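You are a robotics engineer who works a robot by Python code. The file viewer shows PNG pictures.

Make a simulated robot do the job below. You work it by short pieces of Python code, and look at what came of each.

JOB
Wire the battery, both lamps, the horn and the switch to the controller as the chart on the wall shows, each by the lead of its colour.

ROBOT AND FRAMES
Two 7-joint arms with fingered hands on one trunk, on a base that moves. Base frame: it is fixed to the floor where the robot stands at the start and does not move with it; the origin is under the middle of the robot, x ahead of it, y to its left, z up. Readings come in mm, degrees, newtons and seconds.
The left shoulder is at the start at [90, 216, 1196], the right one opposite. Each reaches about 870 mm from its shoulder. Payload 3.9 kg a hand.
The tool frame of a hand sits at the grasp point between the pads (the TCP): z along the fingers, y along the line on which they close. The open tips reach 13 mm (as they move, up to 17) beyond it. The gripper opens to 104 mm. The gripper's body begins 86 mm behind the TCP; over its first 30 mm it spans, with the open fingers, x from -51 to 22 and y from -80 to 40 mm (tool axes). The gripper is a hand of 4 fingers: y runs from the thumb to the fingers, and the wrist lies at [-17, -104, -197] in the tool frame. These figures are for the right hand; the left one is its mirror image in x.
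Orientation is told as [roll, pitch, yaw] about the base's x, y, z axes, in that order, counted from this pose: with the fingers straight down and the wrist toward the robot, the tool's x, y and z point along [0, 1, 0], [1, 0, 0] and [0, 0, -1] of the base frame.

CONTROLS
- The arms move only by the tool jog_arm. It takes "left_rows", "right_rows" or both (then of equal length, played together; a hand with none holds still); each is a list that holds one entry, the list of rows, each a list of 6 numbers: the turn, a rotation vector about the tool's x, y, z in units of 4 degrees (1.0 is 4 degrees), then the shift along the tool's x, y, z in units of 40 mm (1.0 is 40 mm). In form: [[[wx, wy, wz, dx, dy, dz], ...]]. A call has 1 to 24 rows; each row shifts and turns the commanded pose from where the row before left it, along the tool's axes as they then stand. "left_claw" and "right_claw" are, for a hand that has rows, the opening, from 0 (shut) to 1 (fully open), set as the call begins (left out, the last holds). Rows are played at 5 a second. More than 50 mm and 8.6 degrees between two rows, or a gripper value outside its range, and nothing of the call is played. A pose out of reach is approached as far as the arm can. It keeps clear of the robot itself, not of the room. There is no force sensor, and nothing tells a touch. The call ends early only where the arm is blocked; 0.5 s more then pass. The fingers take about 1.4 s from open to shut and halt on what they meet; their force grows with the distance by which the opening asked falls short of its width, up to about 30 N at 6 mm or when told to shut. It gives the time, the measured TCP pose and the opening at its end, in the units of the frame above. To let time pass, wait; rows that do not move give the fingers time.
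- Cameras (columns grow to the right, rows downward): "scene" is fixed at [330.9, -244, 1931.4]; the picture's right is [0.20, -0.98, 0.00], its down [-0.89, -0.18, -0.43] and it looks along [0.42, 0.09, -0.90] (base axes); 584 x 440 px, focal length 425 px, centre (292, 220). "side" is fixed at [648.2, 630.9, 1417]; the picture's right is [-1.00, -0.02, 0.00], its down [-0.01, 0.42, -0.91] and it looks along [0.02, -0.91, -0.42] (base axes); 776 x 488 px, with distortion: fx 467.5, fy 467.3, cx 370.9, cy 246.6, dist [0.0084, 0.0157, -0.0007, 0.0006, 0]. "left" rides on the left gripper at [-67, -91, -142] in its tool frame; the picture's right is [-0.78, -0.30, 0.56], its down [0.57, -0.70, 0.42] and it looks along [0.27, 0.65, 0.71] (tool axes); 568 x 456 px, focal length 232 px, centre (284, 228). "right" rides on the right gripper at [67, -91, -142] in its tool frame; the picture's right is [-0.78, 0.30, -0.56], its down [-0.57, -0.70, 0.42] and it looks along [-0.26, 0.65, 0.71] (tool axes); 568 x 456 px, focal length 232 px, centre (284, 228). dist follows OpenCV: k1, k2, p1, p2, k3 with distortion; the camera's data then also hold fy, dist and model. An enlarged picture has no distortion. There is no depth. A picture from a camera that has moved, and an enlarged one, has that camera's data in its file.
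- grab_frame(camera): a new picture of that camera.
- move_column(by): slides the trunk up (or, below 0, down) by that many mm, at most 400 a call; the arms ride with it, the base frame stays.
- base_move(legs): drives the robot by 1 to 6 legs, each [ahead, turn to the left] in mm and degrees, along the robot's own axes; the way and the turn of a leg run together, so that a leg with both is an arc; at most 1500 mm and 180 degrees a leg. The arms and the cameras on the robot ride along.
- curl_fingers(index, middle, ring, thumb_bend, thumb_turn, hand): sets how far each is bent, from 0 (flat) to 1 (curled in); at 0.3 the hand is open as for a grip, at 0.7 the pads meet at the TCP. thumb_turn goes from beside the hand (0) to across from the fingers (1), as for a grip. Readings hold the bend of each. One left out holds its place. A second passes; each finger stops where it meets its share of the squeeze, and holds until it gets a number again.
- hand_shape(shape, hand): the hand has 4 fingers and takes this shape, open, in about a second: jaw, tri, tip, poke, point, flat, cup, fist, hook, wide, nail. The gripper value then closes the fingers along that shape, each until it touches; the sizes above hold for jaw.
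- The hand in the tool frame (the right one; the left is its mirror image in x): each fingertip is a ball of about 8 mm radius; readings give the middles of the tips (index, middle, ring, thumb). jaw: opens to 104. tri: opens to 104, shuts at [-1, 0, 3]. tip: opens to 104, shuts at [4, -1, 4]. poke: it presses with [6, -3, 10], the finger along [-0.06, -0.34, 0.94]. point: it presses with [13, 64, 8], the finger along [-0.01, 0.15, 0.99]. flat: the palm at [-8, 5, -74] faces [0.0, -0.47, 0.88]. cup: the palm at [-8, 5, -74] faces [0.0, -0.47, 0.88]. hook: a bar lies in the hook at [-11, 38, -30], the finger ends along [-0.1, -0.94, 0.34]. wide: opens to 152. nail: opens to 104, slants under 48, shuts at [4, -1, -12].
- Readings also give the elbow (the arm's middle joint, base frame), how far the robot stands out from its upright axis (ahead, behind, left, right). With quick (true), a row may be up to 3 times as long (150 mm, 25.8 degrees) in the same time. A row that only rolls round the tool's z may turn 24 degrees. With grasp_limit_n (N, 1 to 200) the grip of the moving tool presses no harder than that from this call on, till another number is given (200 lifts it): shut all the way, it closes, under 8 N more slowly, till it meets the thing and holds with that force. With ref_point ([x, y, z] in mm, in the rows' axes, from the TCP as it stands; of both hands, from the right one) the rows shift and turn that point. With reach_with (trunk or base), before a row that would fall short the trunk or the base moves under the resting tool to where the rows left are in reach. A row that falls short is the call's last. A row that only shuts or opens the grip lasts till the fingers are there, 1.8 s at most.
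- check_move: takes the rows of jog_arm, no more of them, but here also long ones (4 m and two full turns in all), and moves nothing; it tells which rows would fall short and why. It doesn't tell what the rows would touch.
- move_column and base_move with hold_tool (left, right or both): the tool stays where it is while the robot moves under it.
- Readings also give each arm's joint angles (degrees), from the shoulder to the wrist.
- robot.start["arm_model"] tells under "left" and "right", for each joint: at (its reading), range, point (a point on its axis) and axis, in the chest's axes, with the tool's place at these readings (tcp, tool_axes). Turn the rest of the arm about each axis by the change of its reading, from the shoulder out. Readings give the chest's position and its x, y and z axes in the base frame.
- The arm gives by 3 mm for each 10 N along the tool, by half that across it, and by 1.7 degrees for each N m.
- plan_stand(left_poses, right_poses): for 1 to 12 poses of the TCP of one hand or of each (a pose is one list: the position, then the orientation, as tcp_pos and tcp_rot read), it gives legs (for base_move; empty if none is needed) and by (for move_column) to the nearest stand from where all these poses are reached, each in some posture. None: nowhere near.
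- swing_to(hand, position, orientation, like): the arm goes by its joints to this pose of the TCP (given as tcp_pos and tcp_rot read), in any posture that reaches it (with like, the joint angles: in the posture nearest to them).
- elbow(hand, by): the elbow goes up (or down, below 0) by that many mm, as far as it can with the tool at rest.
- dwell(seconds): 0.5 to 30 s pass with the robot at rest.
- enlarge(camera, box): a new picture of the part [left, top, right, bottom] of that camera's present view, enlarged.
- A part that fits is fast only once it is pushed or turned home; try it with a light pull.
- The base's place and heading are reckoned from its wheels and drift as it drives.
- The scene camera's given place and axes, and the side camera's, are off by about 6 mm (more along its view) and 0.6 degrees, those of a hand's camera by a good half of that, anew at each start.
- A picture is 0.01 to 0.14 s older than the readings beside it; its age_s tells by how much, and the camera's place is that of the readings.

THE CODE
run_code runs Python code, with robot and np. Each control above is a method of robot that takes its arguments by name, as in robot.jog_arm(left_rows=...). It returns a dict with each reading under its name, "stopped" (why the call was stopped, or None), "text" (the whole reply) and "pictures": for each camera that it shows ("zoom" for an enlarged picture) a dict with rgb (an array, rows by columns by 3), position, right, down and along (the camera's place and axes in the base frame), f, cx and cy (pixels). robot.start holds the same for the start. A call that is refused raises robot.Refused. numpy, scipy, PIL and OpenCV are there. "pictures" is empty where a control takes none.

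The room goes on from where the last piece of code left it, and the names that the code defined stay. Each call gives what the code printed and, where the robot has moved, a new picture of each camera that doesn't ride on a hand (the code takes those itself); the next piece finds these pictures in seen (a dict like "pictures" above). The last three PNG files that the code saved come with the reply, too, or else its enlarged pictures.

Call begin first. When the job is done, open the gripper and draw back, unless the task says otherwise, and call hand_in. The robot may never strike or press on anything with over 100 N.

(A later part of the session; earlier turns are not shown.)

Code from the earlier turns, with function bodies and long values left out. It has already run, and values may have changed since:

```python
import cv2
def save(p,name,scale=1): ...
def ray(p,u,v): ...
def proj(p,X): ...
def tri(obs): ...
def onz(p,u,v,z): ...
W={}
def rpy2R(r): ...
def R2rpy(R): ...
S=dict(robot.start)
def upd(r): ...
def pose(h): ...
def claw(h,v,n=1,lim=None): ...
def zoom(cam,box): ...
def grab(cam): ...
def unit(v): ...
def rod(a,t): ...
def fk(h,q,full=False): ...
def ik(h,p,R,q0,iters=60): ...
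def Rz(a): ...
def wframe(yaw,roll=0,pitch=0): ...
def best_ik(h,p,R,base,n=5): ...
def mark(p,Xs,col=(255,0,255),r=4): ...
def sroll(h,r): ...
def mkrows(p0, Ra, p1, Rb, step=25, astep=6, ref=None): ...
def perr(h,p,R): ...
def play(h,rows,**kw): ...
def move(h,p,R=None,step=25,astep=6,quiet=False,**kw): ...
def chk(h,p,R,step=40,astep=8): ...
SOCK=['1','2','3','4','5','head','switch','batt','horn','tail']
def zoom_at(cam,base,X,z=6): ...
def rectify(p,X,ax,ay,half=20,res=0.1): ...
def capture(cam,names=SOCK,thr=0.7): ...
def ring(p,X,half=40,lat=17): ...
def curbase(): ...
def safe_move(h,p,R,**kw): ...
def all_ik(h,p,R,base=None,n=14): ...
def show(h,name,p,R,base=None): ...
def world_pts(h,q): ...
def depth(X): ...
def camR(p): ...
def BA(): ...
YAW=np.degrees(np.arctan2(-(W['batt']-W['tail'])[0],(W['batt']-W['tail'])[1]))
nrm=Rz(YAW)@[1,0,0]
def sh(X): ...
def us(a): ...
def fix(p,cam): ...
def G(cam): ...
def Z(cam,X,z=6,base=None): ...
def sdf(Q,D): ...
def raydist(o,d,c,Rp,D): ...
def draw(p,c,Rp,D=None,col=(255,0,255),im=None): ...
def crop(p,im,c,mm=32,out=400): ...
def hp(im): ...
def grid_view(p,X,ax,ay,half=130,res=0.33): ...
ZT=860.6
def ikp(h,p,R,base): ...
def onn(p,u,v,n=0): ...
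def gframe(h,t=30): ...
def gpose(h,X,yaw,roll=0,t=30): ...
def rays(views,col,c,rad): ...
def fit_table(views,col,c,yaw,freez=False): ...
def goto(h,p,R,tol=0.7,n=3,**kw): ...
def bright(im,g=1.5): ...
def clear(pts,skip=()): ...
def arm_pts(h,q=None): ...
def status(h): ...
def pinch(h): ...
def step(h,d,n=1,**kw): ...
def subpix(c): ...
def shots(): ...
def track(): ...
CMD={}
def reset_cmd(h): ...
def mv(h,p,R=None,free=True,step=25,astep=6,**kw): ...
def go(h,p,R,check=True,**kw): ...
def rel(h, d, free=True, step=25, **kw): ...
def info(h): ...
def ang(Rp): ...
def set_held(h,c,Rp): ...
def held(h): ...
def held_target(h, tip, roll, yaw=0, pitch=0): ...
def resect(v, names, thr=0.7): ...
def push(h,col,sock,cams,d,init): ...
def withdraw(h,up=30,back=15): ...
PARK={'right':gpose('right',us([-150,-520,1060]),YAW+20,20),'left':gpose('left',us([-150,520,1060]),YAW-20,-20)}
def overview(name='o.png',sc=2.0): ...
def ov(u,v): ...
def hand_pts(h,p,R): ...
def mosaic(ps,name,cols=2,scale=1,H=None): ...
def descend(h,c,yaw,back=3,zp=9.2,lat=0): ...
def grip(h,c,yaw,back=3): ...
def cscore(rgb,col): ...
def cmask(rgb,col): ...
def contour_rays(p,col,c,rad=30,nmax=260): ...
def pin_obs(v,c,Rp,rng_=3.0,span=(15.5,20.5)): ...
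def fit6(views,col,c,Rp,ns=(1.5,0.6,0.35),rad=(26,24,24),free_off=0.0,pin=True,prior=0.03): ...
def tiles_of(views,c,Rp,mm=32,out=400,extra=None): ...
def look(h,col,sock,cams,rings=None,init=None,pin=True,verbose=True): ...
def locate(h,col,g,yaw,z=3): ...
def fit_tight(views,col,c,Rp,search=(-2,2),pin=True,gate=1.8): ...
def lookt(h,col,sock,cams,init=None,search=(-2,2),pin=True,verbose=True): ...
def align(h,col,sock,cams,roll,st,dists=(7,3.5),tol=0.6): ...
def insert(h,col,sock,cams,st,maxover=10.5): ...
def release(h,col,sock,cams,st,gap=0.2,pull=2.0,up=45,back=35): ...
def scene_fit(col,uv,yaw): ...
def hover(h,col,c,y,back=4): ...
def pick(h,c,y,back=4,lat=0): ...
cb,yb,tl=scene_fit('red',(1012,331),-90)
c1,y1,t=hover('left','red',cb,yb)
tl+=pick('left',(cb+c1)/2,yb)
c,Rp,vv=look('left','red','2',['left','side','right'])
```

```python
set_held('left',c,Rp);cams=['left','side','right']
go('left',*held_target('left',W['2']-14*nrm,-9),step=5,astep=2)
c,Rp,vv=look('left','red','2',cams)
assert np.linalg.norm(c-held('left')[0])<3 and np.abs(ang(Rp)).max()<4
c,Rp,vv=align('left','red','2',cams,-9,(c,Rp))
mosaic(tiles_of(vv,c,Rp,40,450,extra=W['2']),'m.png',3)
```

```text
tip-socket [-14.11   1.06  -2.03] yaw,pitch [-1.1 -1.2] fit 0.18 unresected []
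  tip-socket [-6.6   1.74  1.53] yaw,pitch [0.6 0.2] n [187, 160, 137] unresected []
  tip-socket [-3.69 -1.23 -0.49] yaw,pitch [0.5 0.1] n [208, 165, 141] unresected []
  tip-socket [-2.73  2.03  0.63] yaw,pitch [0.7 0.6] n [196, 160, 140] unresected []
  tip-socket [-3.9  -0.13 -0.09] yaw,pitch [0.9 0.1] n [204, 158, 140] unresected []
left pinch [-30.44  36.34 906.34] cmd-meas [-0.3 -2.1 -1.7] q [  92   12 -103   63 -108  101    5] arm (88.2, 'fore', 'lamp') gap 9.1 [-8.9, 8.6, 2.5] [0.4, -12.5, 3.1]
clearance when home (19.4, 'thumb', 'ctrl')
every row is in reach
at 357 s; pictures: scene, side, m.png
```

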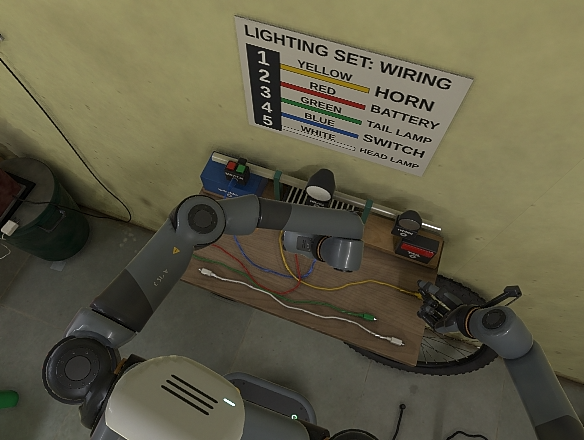

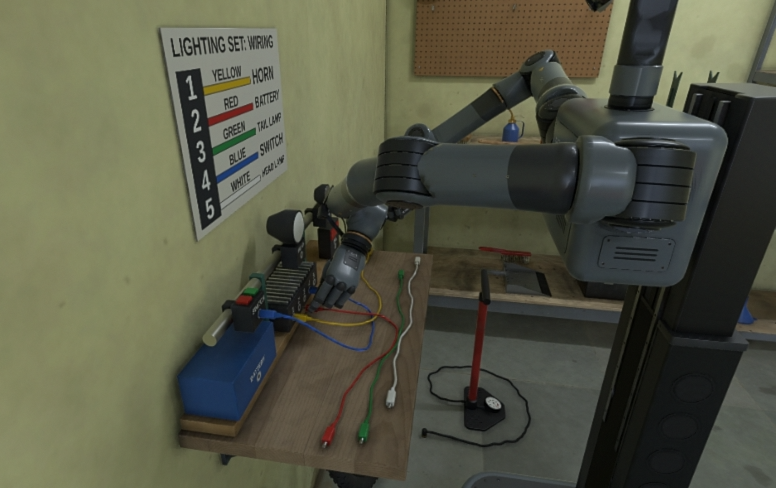

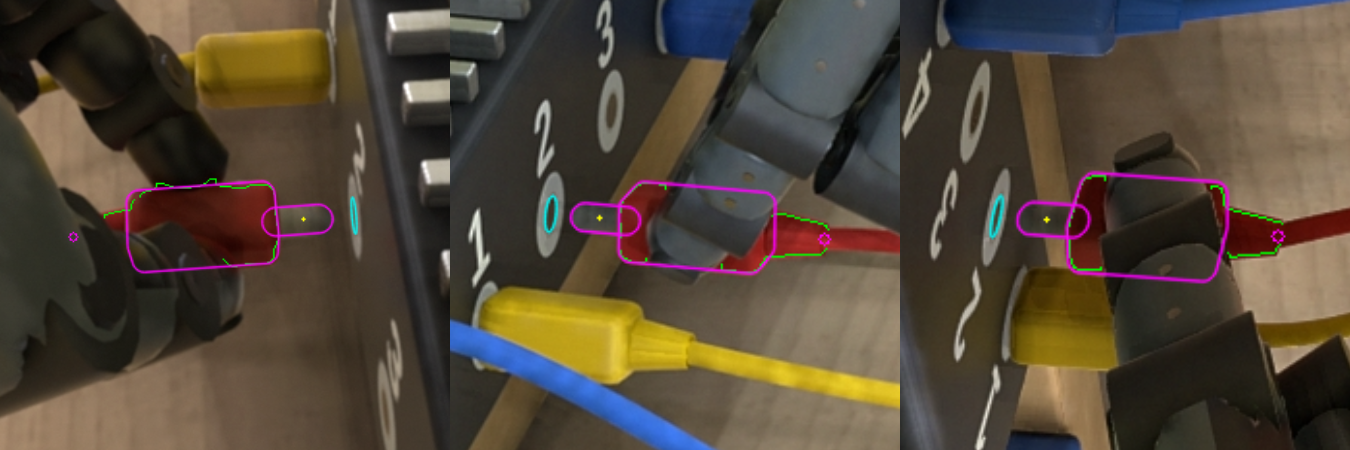

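```python
c,Rp,vv,ok=insert('left','red','2',cams,(c,Rp));print(ok)
tl=tiles_of(vv,c,Rp,32,400,extra=W['2'])
if ok:
    c,Rp,vv=release('left','red','2',cams,(c,Rp),gap=0.17);tl+=tiles_of(vv,c,Rp,32,400,extra=W['2'])
mosaic(tl,'m.png',3)
```

```text
cmd   2.0 seen  0.24 [0.3 0.1] [2.1 1.3] lag [ 0.7 -1.   0.1] gap 9.1
   cmd   4.5 seen  1.72 [0.4 0.3] [1.6 1.2] lag [ 2.2 -1.4 -1.1] gap 8.5
   cmd   7.0 seen  2.71 [0.3 0.2] [-2.9  1. ] lag [ 2.2 -2.4 -0.3] gap 6.7
   cmd   9.5 seen  3.69 [0.4 0.1] [-2.5 -1.2] lag [ 2.4 -2.9 -1. ] gap 6.7
   cmd  12.0 seen  4.83 [0.5 0.3] [-1.3 -1.3] lag [ 5.6 -2.8 -1.3] gap 6.7
   cmd  14.5 seen  5.58 [0.7 0.4] [ 0.1 -2. ] lag [ 6.1 -2.8 -1.4] gap 6.7
   cmd  17.0 seen  9.44 [0.3 0.3] [-0.4  0.1] lag [ 5.2 -0.8 -1. ] gap 7.0
   cmd  18.5 seen  9.47 [0.4 0.1] [ 0.2 -0.2] lag [ 6.4 -0.6 -1.2] gap 7.0
True
  tip-socket [9.46 0.3  0.22] yaw,pitch [0.9 0.4] n [198, 165, 140] unresected ['left']
   pulled, lag [ 0.3 -2.8  0.6]
left pinch [-57.6   28.52 948.55] cmd-meas [ 0.8 -1.2  0.4] q [  99   15 -104   72 -100  103    9] arm (115.0, 'fore', 'lamp') gap 18.9 [-7.9, 15.6, 3.7] [-1.4, -16.1, 1.6]
  tip-socket [9.41 0.18 0.04] yaw,pitch [1.3 0.4] n [261, 248, 239] unresected []
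at 370 s; pictures: scene, side, m.png
```

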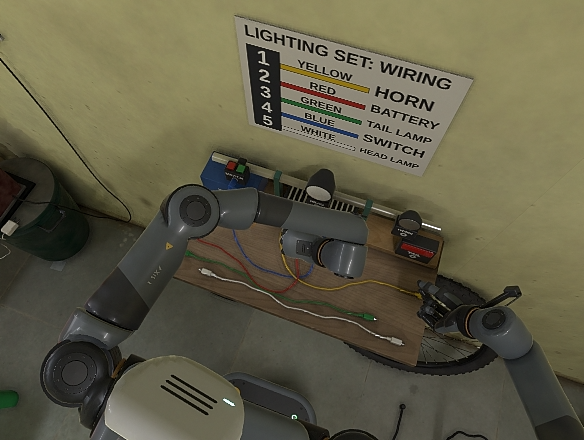

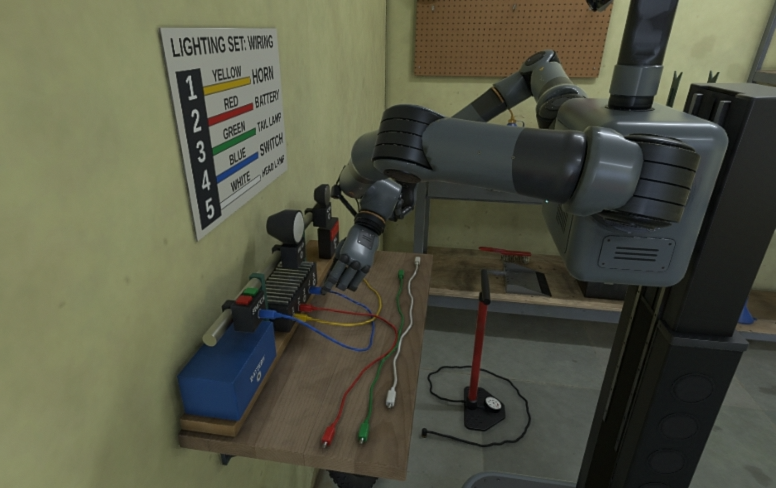

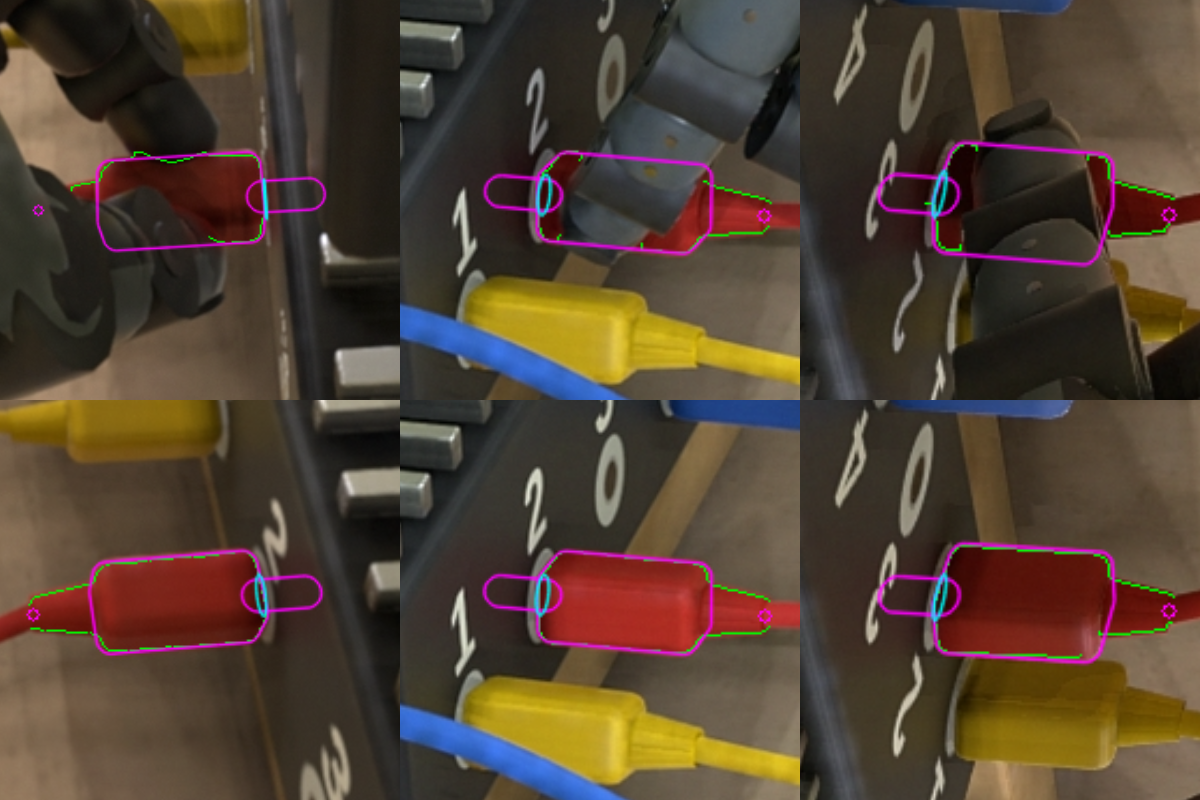

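```python
go('right',*PARK['right'])
go('left',*gpose('left',us([-150,120,1060]),YAW-30,0));claw('left',0.22,2)
cb,yb,tl=scene_fit('yel',(1213,237),-90)
go('left',*gpose('left',us([-140,-150,1020]),YAW-80));status('left')
c1,y1,t=hover('left','yel',cb,yb);tl+=t
assert np.linalg.norm(c1-cb)<3
tl+=pick('left',(cb+c1)/2,yb)
mosaic(tl,'m.png',4)
```

```text
scene [ -81.84 -327.33  866.6 ] -90.2 0.13
left elbow [-246.  221. 1356.] arm clear (235.2, 'fore', 'lamp') hand clear (120.3, 'pip', 'horn')
clearance at grasp (36.7, 'pip', 'tail')
left pinch [ -83.98 -323.74  901.9 ] cmd-meas [ 1.3  0.3 -0.1] q [  90   -8  -88   51 -126   54  -62] arm (145.6, 'fore', 'horn') gap 23.2 [-8.5, 18.2, 4.2] [0.2, -20.4, 2.7]
own [ -81.85 -327.73  866.6 ] -89.0 0.12
left pinch [ -80.74 -322.97  869.91] cmd-meas [-1.1 -0.6 -0.1] q [  85  -10  -87   47 -131   53  -63] arm (135.3, 'fore', 'table') gap 23.3 [-8.5, 18.2, 4.2] [0.2, -20.4, 2.7]
left pinch [ -83.96 -323.14  871.22] cmd-meas [ 2.1 -0.4 -1.4] q [  85  -10  -87   47 -131   53  -63] arm (136.1, 'fore', 'table') gap 7.6 [-6.0, 8.0, 3.9] [3.5, -13.2, 1.8]
left pinch [ -82.84 -323.88  894.41] cmd-meas [0.7 0.3 0.3] q [  87   -8  -86   50 -130   55  -63] arm (143.7, 'fore', 'horn') gap 7.3 [-7.4, 7.9, 4.1] [1.2, -14.2, 3.2]
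at 390 s; pictures: scene, side, m.png
```

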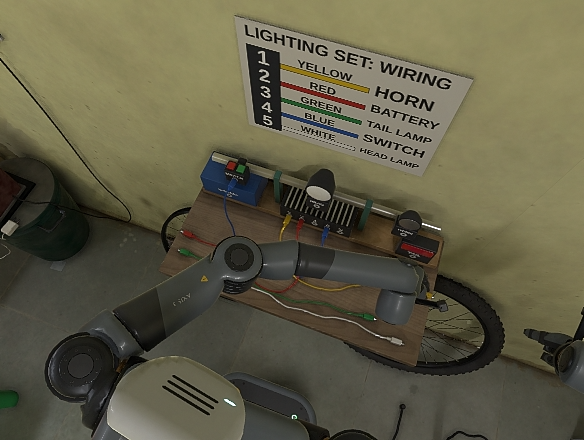

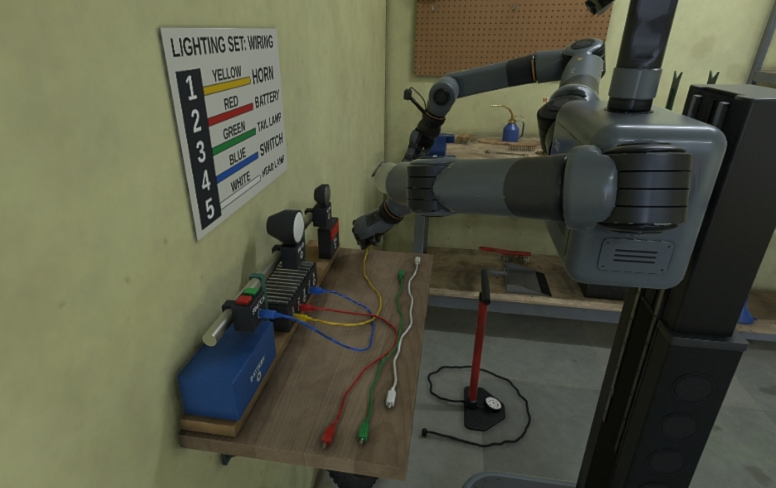

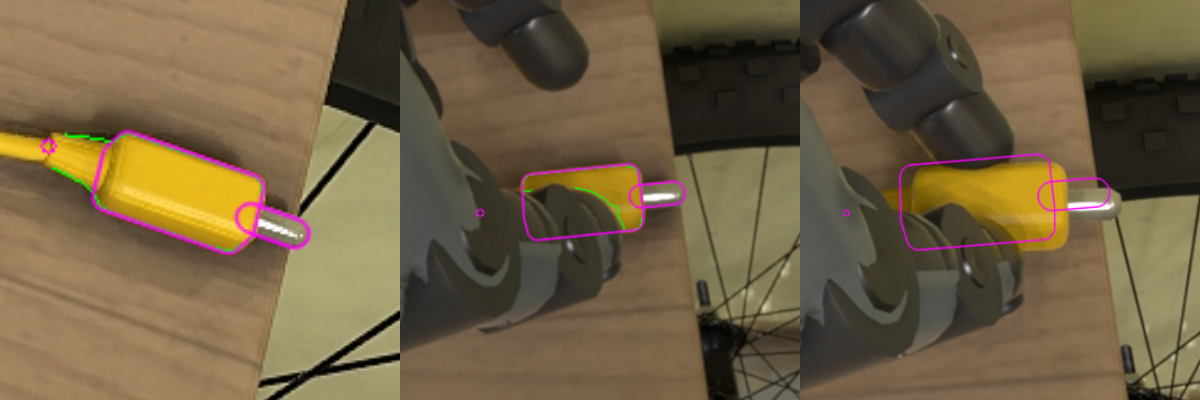

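```python
go('left',*held_target('left',us([-100,-305,935]),10,yaw=-75),step=12,astep=4)
go('left',*held_target('left',us([-80,-250,975]),25,yaw=-40),step=12,astep=4)
go('left',*held_target('left',W['horn']-22*nrm,38),step=10,astep=4);info('left');status('left')
go('right',*gpose('right',us([-110,-460,1070]),YAW,70));info('right');status('right')
cams=['left','side','right']
c,Rp,vv=look('left','yel','horn',cams)
mosaic(tiles_of(vv,c,Rp,35,450,extra=W['horn']),'m.png',3)
```

```text
left pinch [ -46.58 -218.19 1008.44] cmd-meas [-0.6 -0.  -0.9] q [  88    3  -66   55 -112   88    9] arm (137.1, 'fore', 'horn') gap 7.6 [-7.4, 7.9, 4.1] [0.5, -13.4, 2.1]
left elbow [-240.  127. 1216.] arm clear (137.1, 'fore', 'horn') hand clear (50.8, 'thumb', 'horn')
right pinch [-111.85 -459.51 1068.55] cmd-meas [ 1.1 -0.3  0.8] q [  71  117 -100   88  -30   68  -89] arm (248.9, 'fore', 'wall') gap 22.3 [7.9, 17.6, 4.3] [-0.4, -18.3, 3.3]
right elbow [-521. -492. 1322.] arm clear (248.9, 'fore', 'wall') hand clear (187.4, 'cam', 'wall')
  tip-socket [-19.38  -3.74   0.73] yaw,pitch [-2.7  1.4] fit 0.39 unresected []
at 399 s; pictures: scene, side, m.png
```

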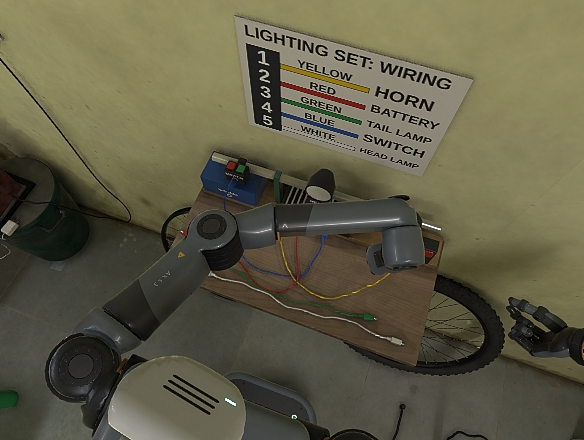

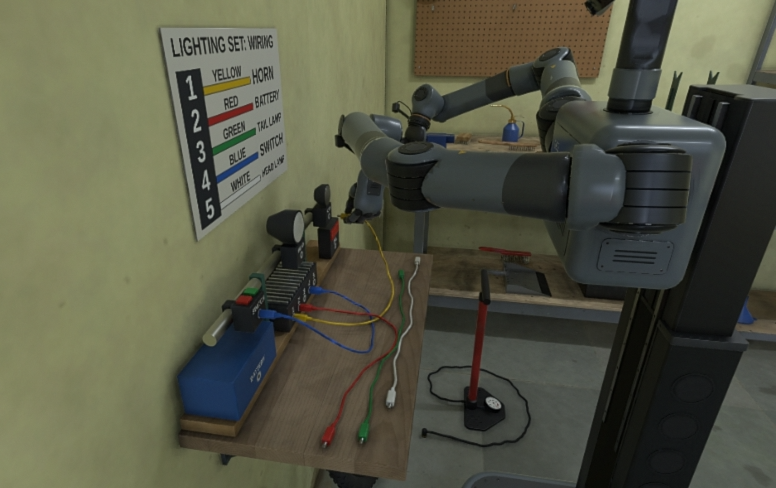

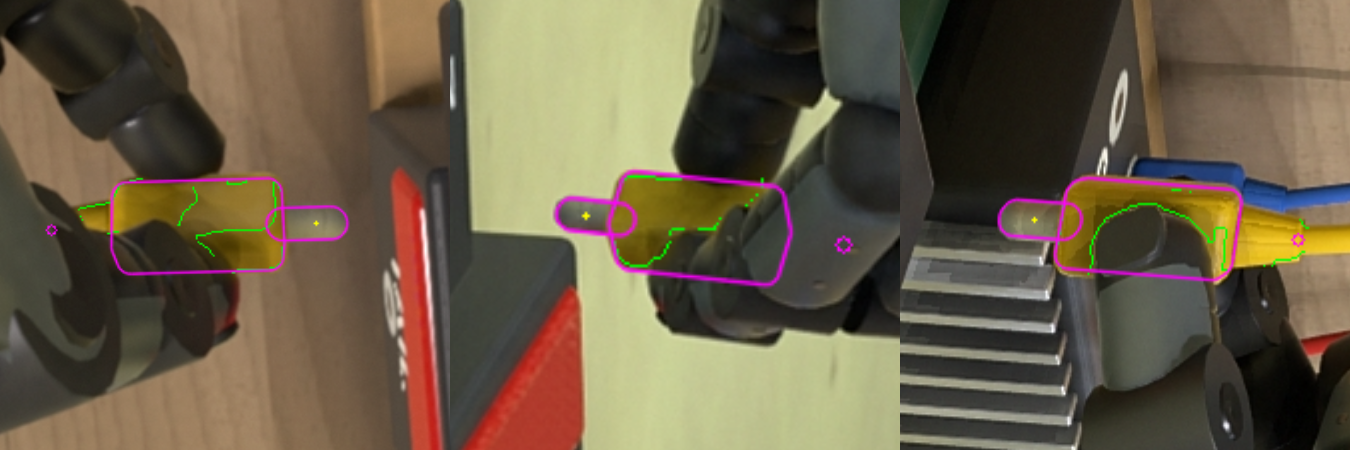

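```python
c,Rp,vv=lookt('left','yel','horn',cams,init=(c,Rp));set_held('left',c,Rp)
go('left',*held_target('left',W['horn']-13*nrm,38),step=5,astep=2)
c,Rp,vv=lookt('left','yel','horn',cams)
assert np.linalg.norm(c-held('left')[0])<3 and np.abs(ang(Rp)).max()<4
c,Rp,vv=align('left','yel','horn',cams,38,(c,Rp))
mosaic(tiles_of(vv,c,Rp,32,450,extra=W['horn']),'m.png',3)
```

```text
tip-socket [-19.49  -3.72   0.91] yaw,pitch [-2.8  1.1] n [157, 100, 182] unresected []
  tip-socket [-13.64   0.59   0.39] yaw,pitch [0.6 0.3] n [170, 102, 181] unresected []
  tip-socket [-7.29 -0.39 -0.  ] yaw,pitch [-0.2 -0.6] n [184, 101, 181] unresected []
  tip-socket [-3.25  0.48  0.01] yaw,pitch [-0.2 -0.3] n [188, 101, 176] unresected []
left pinch [ -31.77 -215.02 1006.44] cmd-meas [ 1.3 -0.6  0.5] q [  89    1  -66   49 -111   88    7] arm (122.9, 'fore', 'horn') gap 8.0 [-6.8, 8.8, 3.7] [0.5, -13.4, 2.1]
clearance when home (15.9, 'thumb', 'horn')
every row is in reach
at 401 s; pictures: scene, side, m.png
```

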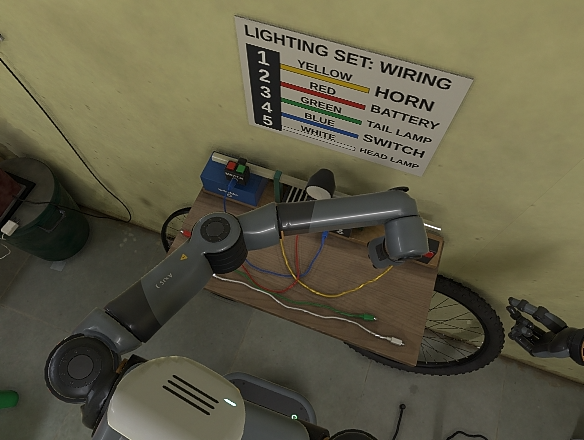

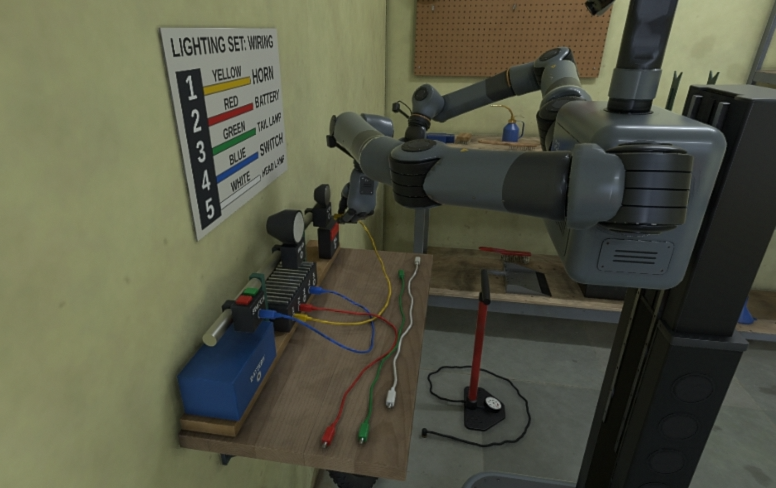

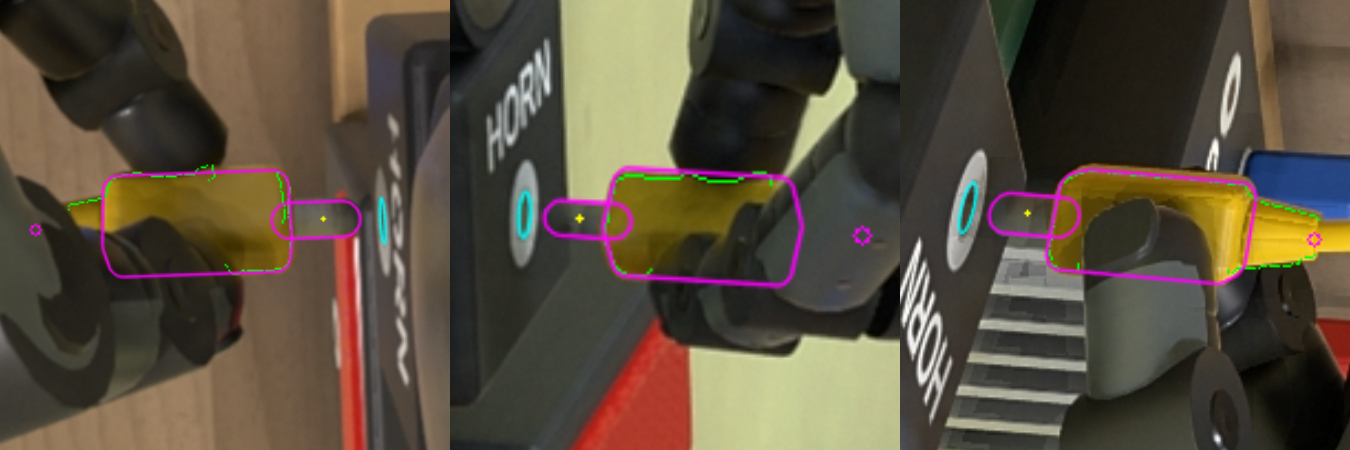

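```python
c,Rp,vv,ok=insert('left','yel','horn',cams,(c,Rp));print(ok)
tl=tiles_of(vv,c,Rp,32,330,extra=W['horn'])
if ok:
    c,Rp,vv=release('left','yel','horn',cams,(c,Rp),gap=0.2);tl+=tiles_of(vv,c,Rp,32,330,extra=W['horn'])
    go('right',*PARK['right'])
    go('left',*gpose('left',us([-150,-60,1090]),YAW-10,-25))
    go('left',*gpose('left',us([-150,520,1060]),YAW-20,-20));overview()
mosaic(tl,'m.png',3)
```

```text
cmd   2.0 seen  0.98 [-0.1 -0.2] [ 1.2 -0.2] lag [ 0.4  0.8 -0.2] gap 8.1
   cmd   4.5 seen  2.04 [ 1.6 -1. ] [0.9 0.9] lag [-0.4 -1.5  0.8] gap 5.8
   cmd   7.0 seen  2.76 [ 1.7 -0.9] [-1.   2.4] lag [ 1.2 -2.3  2.1] gap 5.6
   cmd   9.5 seen  3.43 [ 0.4 -0.4] [-5.6  1.4] lag [ 3.1 -2.9 -0.4] gap 5.0
   cmd  12.0 seen  4.86 [ 0.2 -0.3] [-1.8  2.1] lag [ 3.7  0.4 -0.9] gap 5.2
   cmd  14.5 seen  5.57 [ 0.  -0.4] [-2.4  0.3] lag [ 6.4 -0.4 -1.3] gap 5.3
   cmd  17.0 seen  9.14 [-0.1 -0.5] [-1.1 -0.6] lag [ 5.5  1.  -0. ] gap 5.3
   cmd  18.5 seen  9.24 [ 0.1 -0.6] [-1.  -0.4] lag [6.9 1.  0.1] gap 5.3
True
  tip-socket [ 9.35 -0.42 -0.63] yaw,pitch [ 1.5 -0.6] n [164, 95, 174] unresected ['left']
   pulled, lag [-1.2 -0.7  1.8]
left pinch [ -56.67 -190.46 1043.72] cmd-meas [-0.1  0.3 -0.2] q [  91   10  -66   64 -107   92   13] arm (169.9, 'fore', 'horn') gap 20.9 [-8.3, 17.2, 3.6] [0.6, -19.3, 2.7]
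  tip-socket [ 9.5  -0.42 -0.14] yaw,pitch [1.  0.7] n [205, 205, 260] unresected ['left']
at 422 s; pictures: scene, side, o.png, m.png
```

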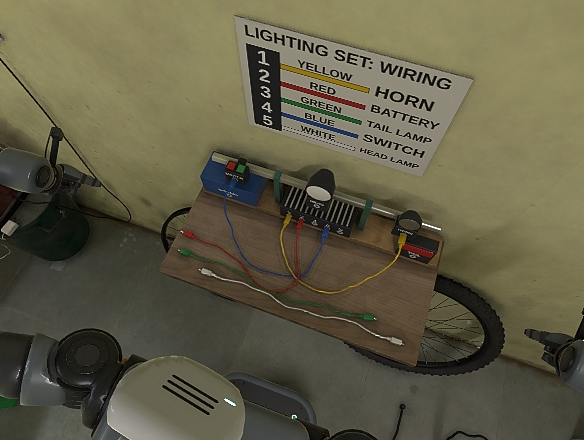

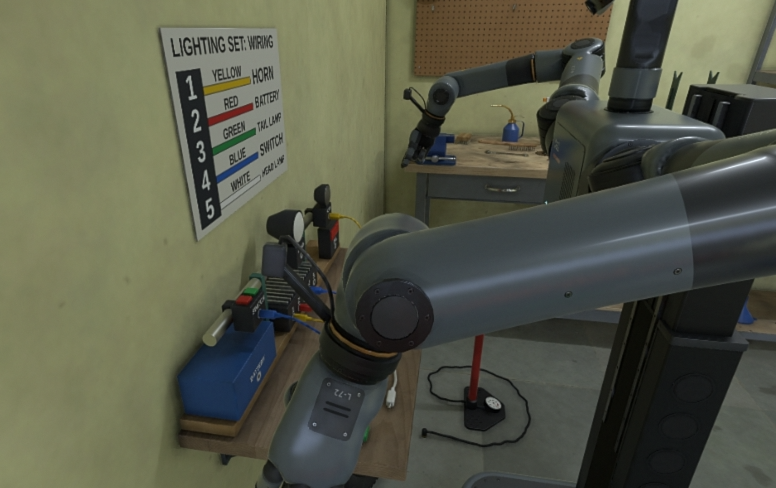

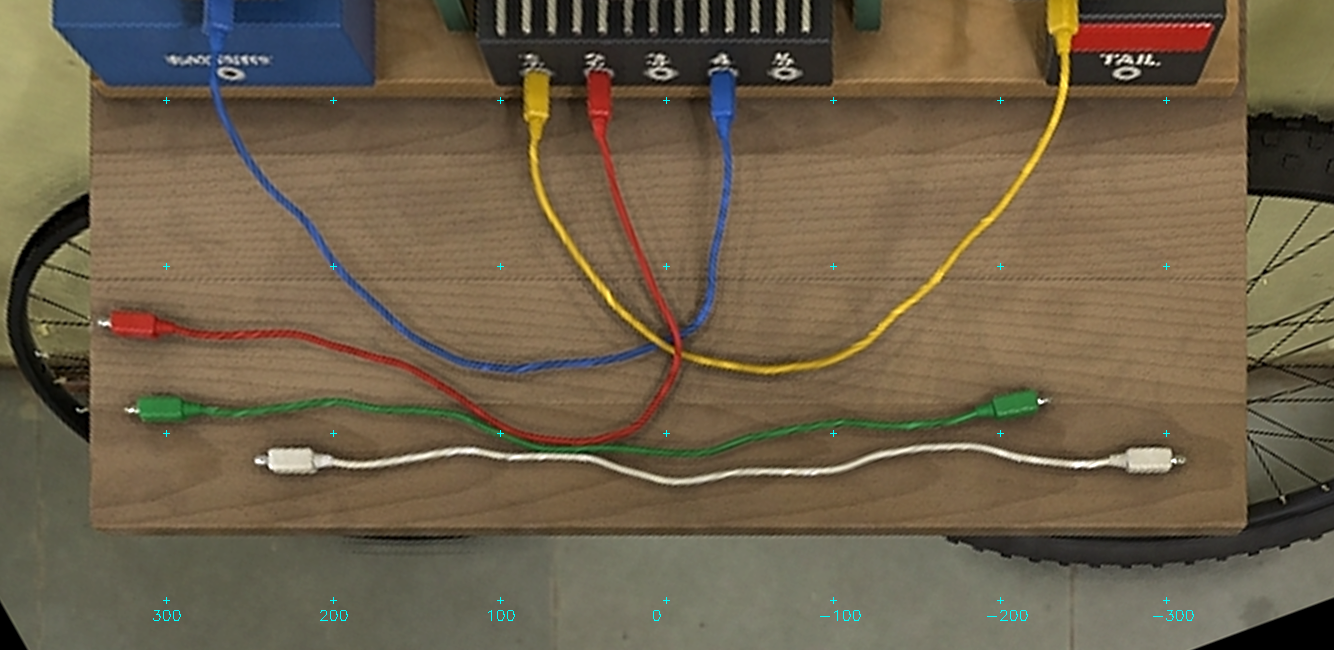

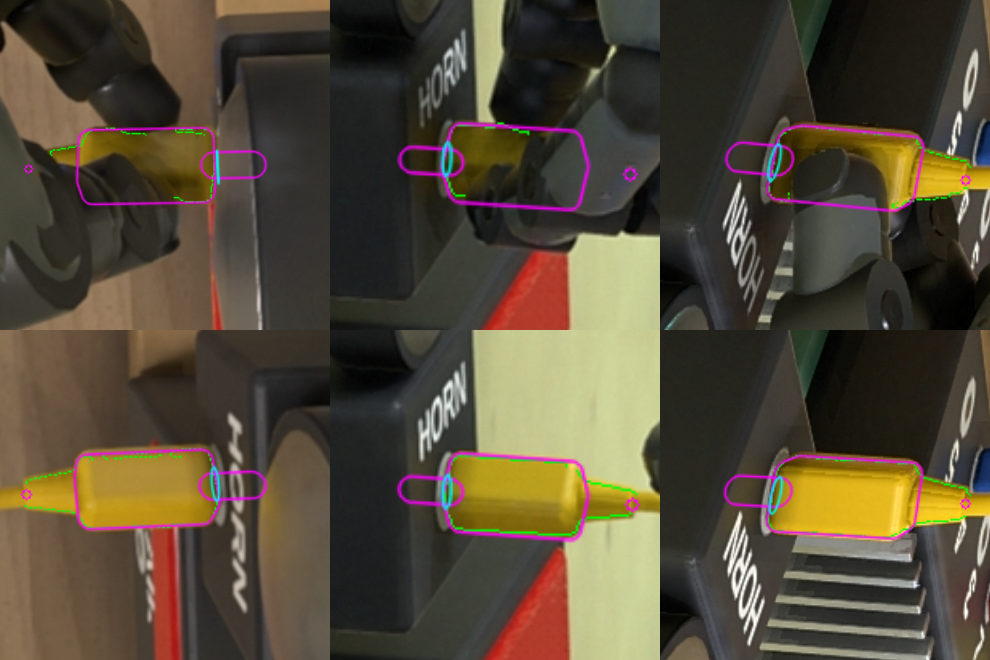

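```python
cb,yb,tl=scene_fit('wht',(1148,460),-90)
go('left',*gpose('left',us([-160,330,1090]),YAW-15,-20))
go('left',*gpose('left',us([-170,80,1070]),YAW-50))
go('left',*gpose('left',us([-200,-180,1020]),YAW-80));status('left')
c1,y1,t=hover('left','wht',cb,yb);tl+=t
mosaic(tl,'m.png',4)
```

```text
scene [-216.   -288.93  866.6 ] -90.2 0.17
left elbow [-223.  212. 1253.] arm clear (246.7, 'fore', 'switch') hand clear (160.4, 'ringk', 'table')
clearance at grasp (168.7, 'pip', 'board')
left pinch [-213.97 -285.17  901.01] cmd-meas [-1.3  0.2  0.5] q [  85    0  -86   85 -141   75  -42] arm (176.8, 'fore', 'table') gap 20.9 [-8.3, 17.2, 3.6] [0.6, -19.3, 2.7]
own [-217.43 -289.65  866.6 ] -85.3 0.58
at 433 s; pictures: scene, side, m.png
```

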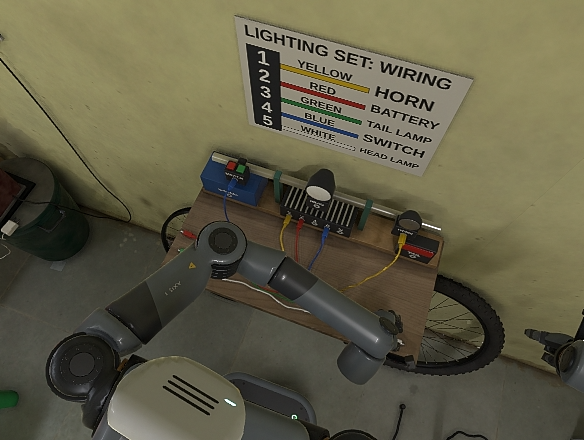

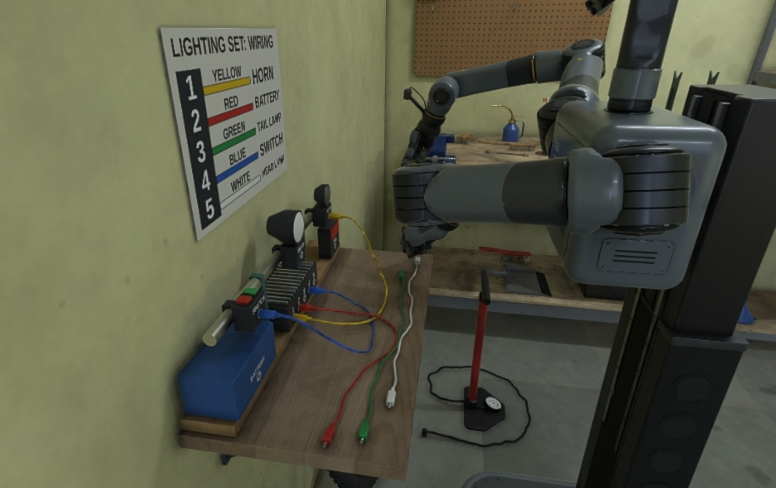

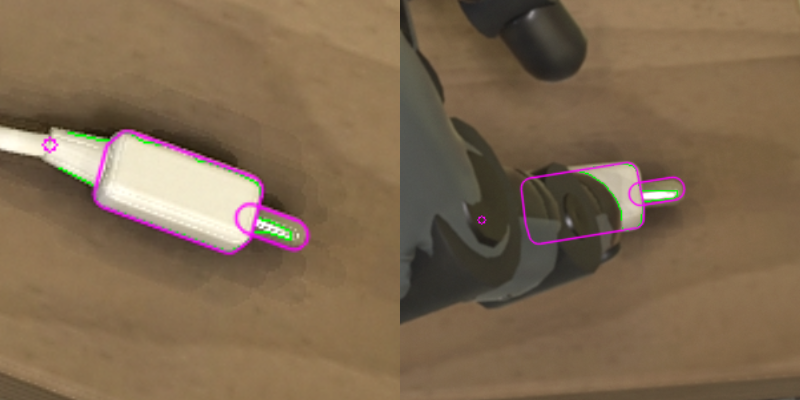

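```python
tl=pick('left',cb*0.7+c1*0.3,yb)
assert 6<S['left_finger_gap']<13
go('left',*held_target('left',us([-165,-300,940]),0,yaw=-70),step=12,astep=4)
go('left',*held_target('left',us([-130,-200,975]),0,yaw=-40),step=12,astep=4)
go('left',*held_target('left',us([-75,-100,960]),0,yaw=-12),step=12,astep=4)
go('left',*held_target('left',us([-30,-73,922]),0),step=10,astep=3);info('left');status('left')
go('right',*gpose('right',us([-140,-420,1040]),YAW,50))
go('right',*gpose('right',us([-120,-350,1010]),YAW,70));info('right')
c,Rp,vv=look('left','wht','5',cams)
mosaic(tl+tiles_of(vv,c,Rp,40,400,extra=W['5']),'m.png',4)
```

```text
left pinch [-217.88 -286.14  870.63] cmd-meas [ 1.5  1.  -0.8] q [  83   -2  -88   83 -143   72  -41] arm (148.8, 'fore', 'table') gap 20.9 [-8.3, 17.2, 3.6] [0.6, -19.3, 2.7]
left pinch [-216.67 -284.65  871.43] cmd-meas [ 0.3 -0.5 -1.6] q [  83   -2  -88   83 -143   72  -41] arm (149.8, 'fore', 'table') gap 9.3 [-8.6, 11.1, 3.1] [1.5, -9.4, 1.4]
left pinch [-216.55 -286.25  895.71] cmd-meas [ 0.2  0.9 -0.6] q [  85    0  -86   85 -141   74  -42] arm (171.7, 'fore', 'table') gap 11.1 [-8.4, 11.4, 2.9] [0.1, -11.4, 1.8]
left pinch [-56.01 -72.86 924.41] cmd-meas [ 0.4 -0.1  0.3] q [  92    2  -93   55 -108  102    6] arm (97.4, 'fore', 'horn') gap 10.3 [-7.7, 11.8, 3.4] [-0.2, -12.7, 2.5]
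left elbow [-240.  121. 1221.] arm clear (97.4, 'fore', 'horn') hand clear (49.5, 'cam', 'horn')
right pinch [-120.62 -348.6  1007.65] cmd-meas [ 0.4 -0.9  1.5] q [  70  116 -102  108  -36   48  -80] arm (256.6, 'fore', 'wall') gap 22.3 [7.9, 17.6, 4.3] [-0.4, -18.3, 3.3]
  tip-socket [-29.65  -1.57  19.74] yaw,pitch [-1.6  2.5] fit 0.26 unresected []
at 452 s; pictures: scene, side, m.png
```

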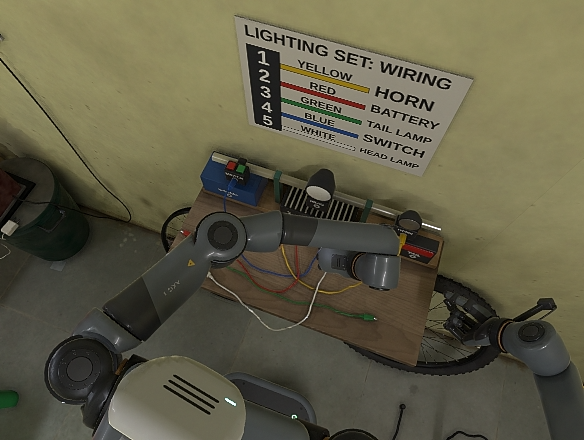

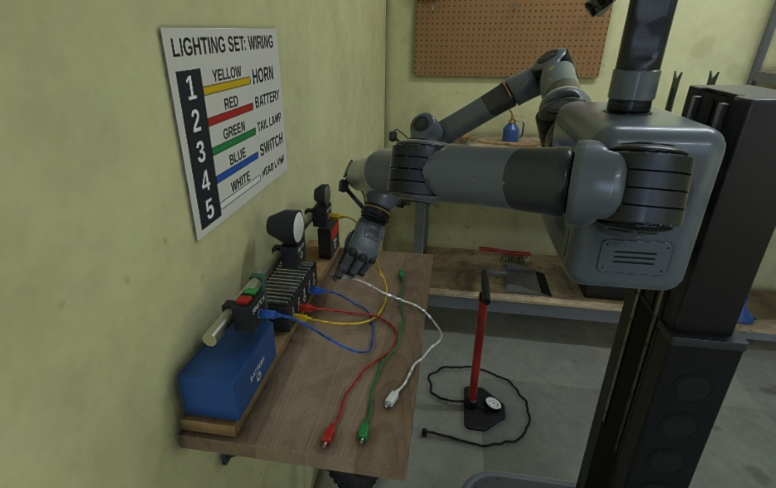

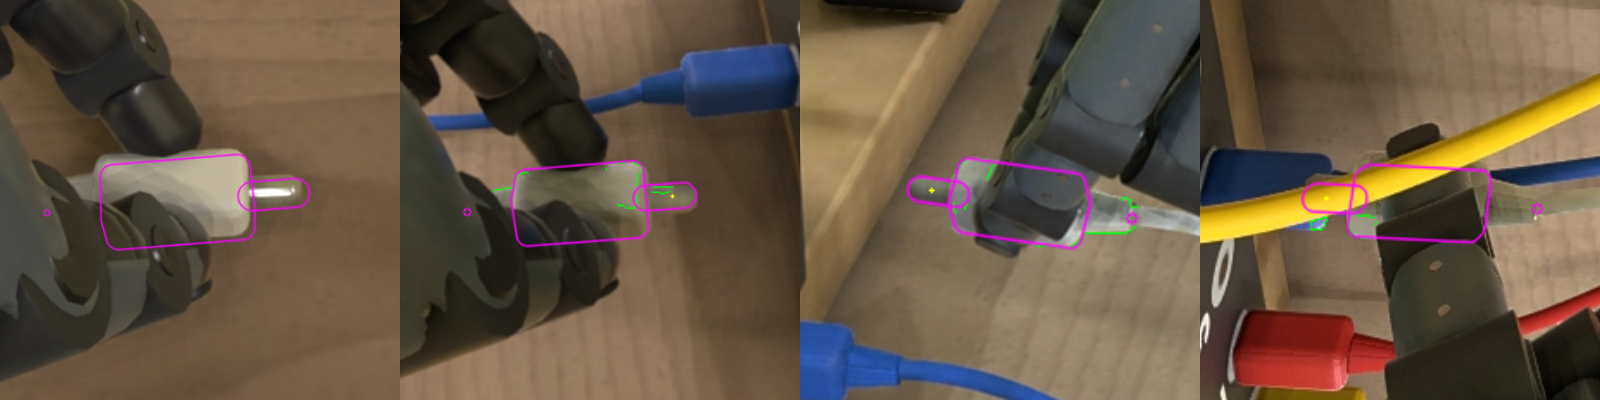

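```python
def cscore(rgb,col):
    f=cv2.GaussianBlur(rgb.astype('f4'),(0,0),0.9);R_,G_,B_=f[...,0],f[...,1],f[...,2]
    if col=='blue': return (B_-R_)/(B_+R_+6)-0.17
    if col=='red': return (R_-G_)/(R_+G_+6)-0.38
    if col=='grn': return (G_-np.maximum(R_,B_))/(G_+np.maximum(R_,B_)+6)-0.12
    if col=='yel': m=np.minimum(R_,G_);return np.minimum((m-B_)/(m+B_+6)-0.48,0.3-np.abs(R_-G_)/(R_+G_+6))
    if col=='wht': return np.minimum(np.minimum(WT[0]-np.abs(R_-G_)/(R_+G_+2),(G_-WT[1])/300),0.25-np.abs(G_-B_)/(G_+B_+2))
WT=[0.055,48]
set_held('left',c,Rp)
go('right',*gpose('right',us([-120,-385,935]),YAW,80));info('right');status('right')
go('left',*held_target('left',W['5']-16*nrm,0),step=5,astep=2)
c,Rp,vv=lookt('left','wht','5',cams)
ms=[crop(v,np.dstack([cmask(v['rgb'],'wht')*255]*3),c+Rp@[4,0,0],35,450) for v in vv]
mosaic(tiles_of(vv,c,Rp,35,450,extra=W['5'])+ms,'m.png',3)
```

```text
right pinch [-119.74 -383.63  932.63] cmd-meas [-0.2 -0.9  1.6] q [  61  105 -110   96   -9   49 -108] arm (235.2, 'fore', 'table') gap 22.3 [7.9, 17.6, 4.3] [-0.4, -18.3, 3.3]
right elbow [-479. -500. 1289.] arm clear (235.2, 'fore', 'table') hand clear (70.2, 'ringk', 'table')
  tip-socket [-17.8   -0.81   0.76] yaw,pitch [-1.2  0.2] n [86, 53, 108] unresected []
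at 455 s; pictures: scene, side, m.png
```

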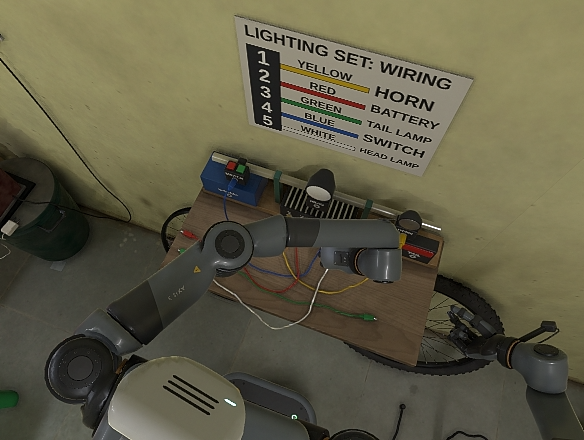

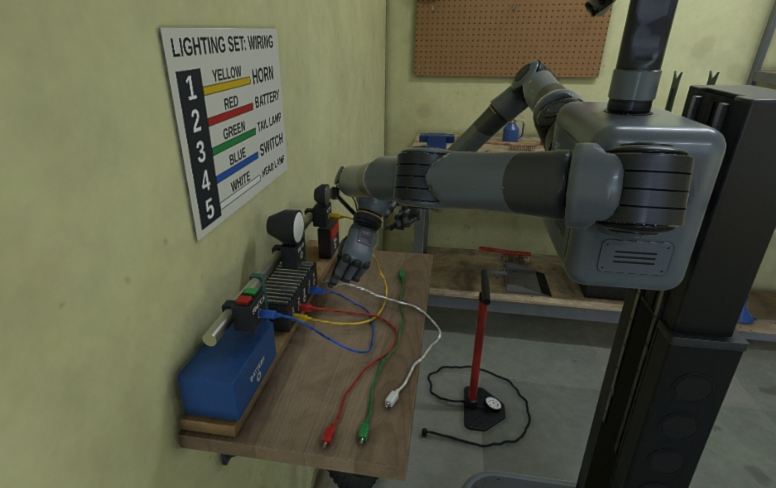

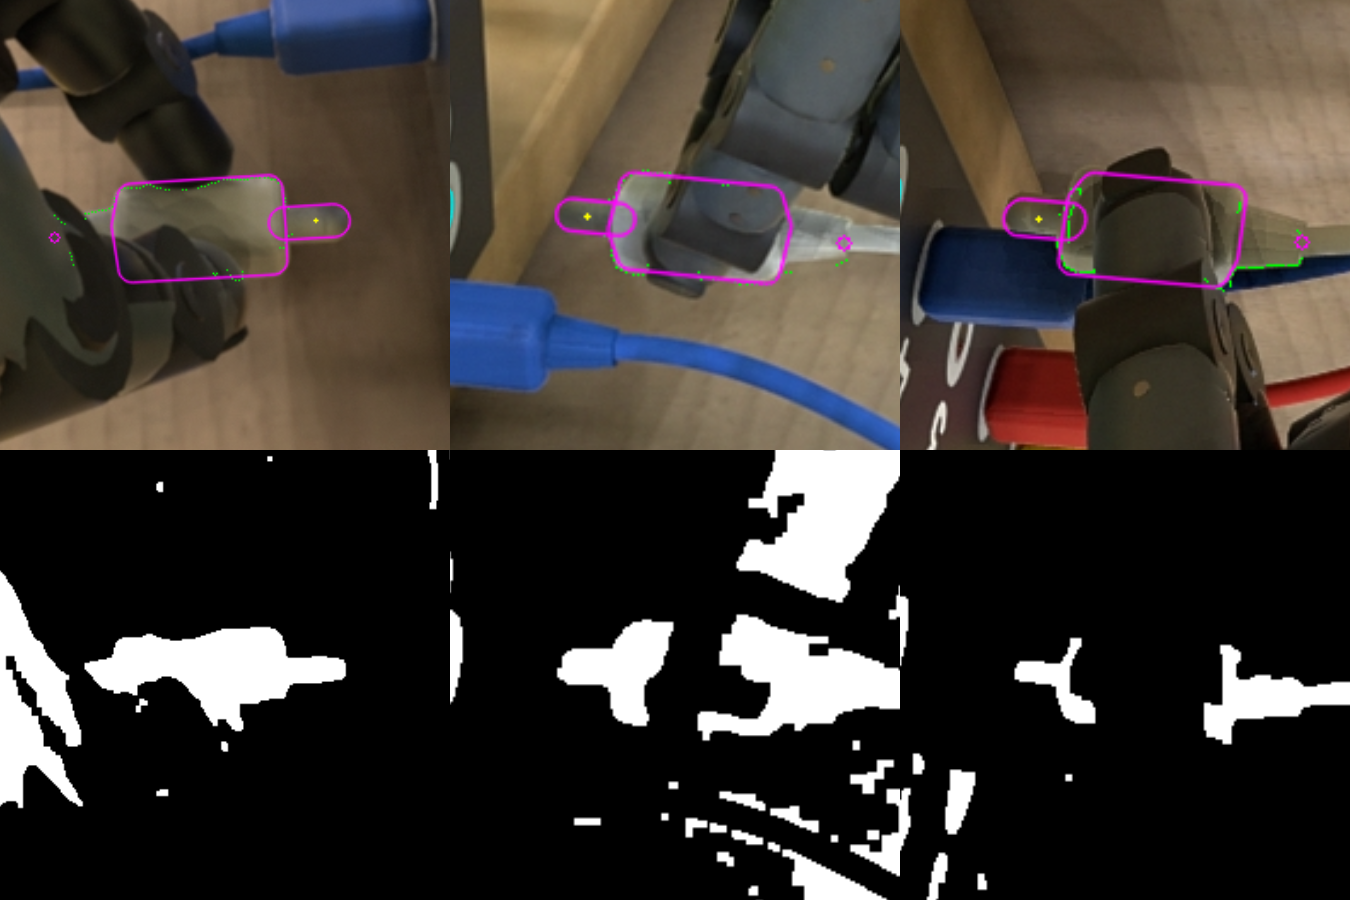

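```python
cams2=['left','side']
c,Rp,vv=lookt('left','wht','5',cams2,init=(c,Rp))
c,Rp,vv=align('left','wht','5',cams2,0,(c,Rp))
v=Z('right',c+12*nrm,5);print(resect(v,SOCK))
mosaic(tiles_of(vv+[v],c,Rp,30,450,extra=W['5']),'m.png',3)
```

```text
tip-socket [-17.43  -0.69   1.09] yaw,pitch [-1.  2.] n [91, 48] unresected []
  tip-socket [-9.92  1.86 -1.23] yaw,pitch [ 2.6 -2.2] n [80, 52] unresected ['left']
  tip-socket [-0.51  0.25  1.15] yaw,pitch [ 1.8 -1.5] n [78, 61] unresected ['left']
  tip-socket [-2.8  -0.28  0.2 ] yaw,pitch [ 0.8 -1.3] n [74, 67] unresected ['left']
left pinch [-29.01 -74.23 905.31] cmd-meas [ 0.8 -0.1  1. ] q [  91   -5  -93   37 -107  101   -5] arm (50.6, 'fore', 'horn') gap 10.3 [-7.7, 11.8, 3.4] [-0.2, -12.7, 2.5]
clearance when home (19.3, 'cam', 'horn')
every row is in reach
[-0.26  0.14  0.1 ]
at 458 s; pictures: scene, side, m.png
```

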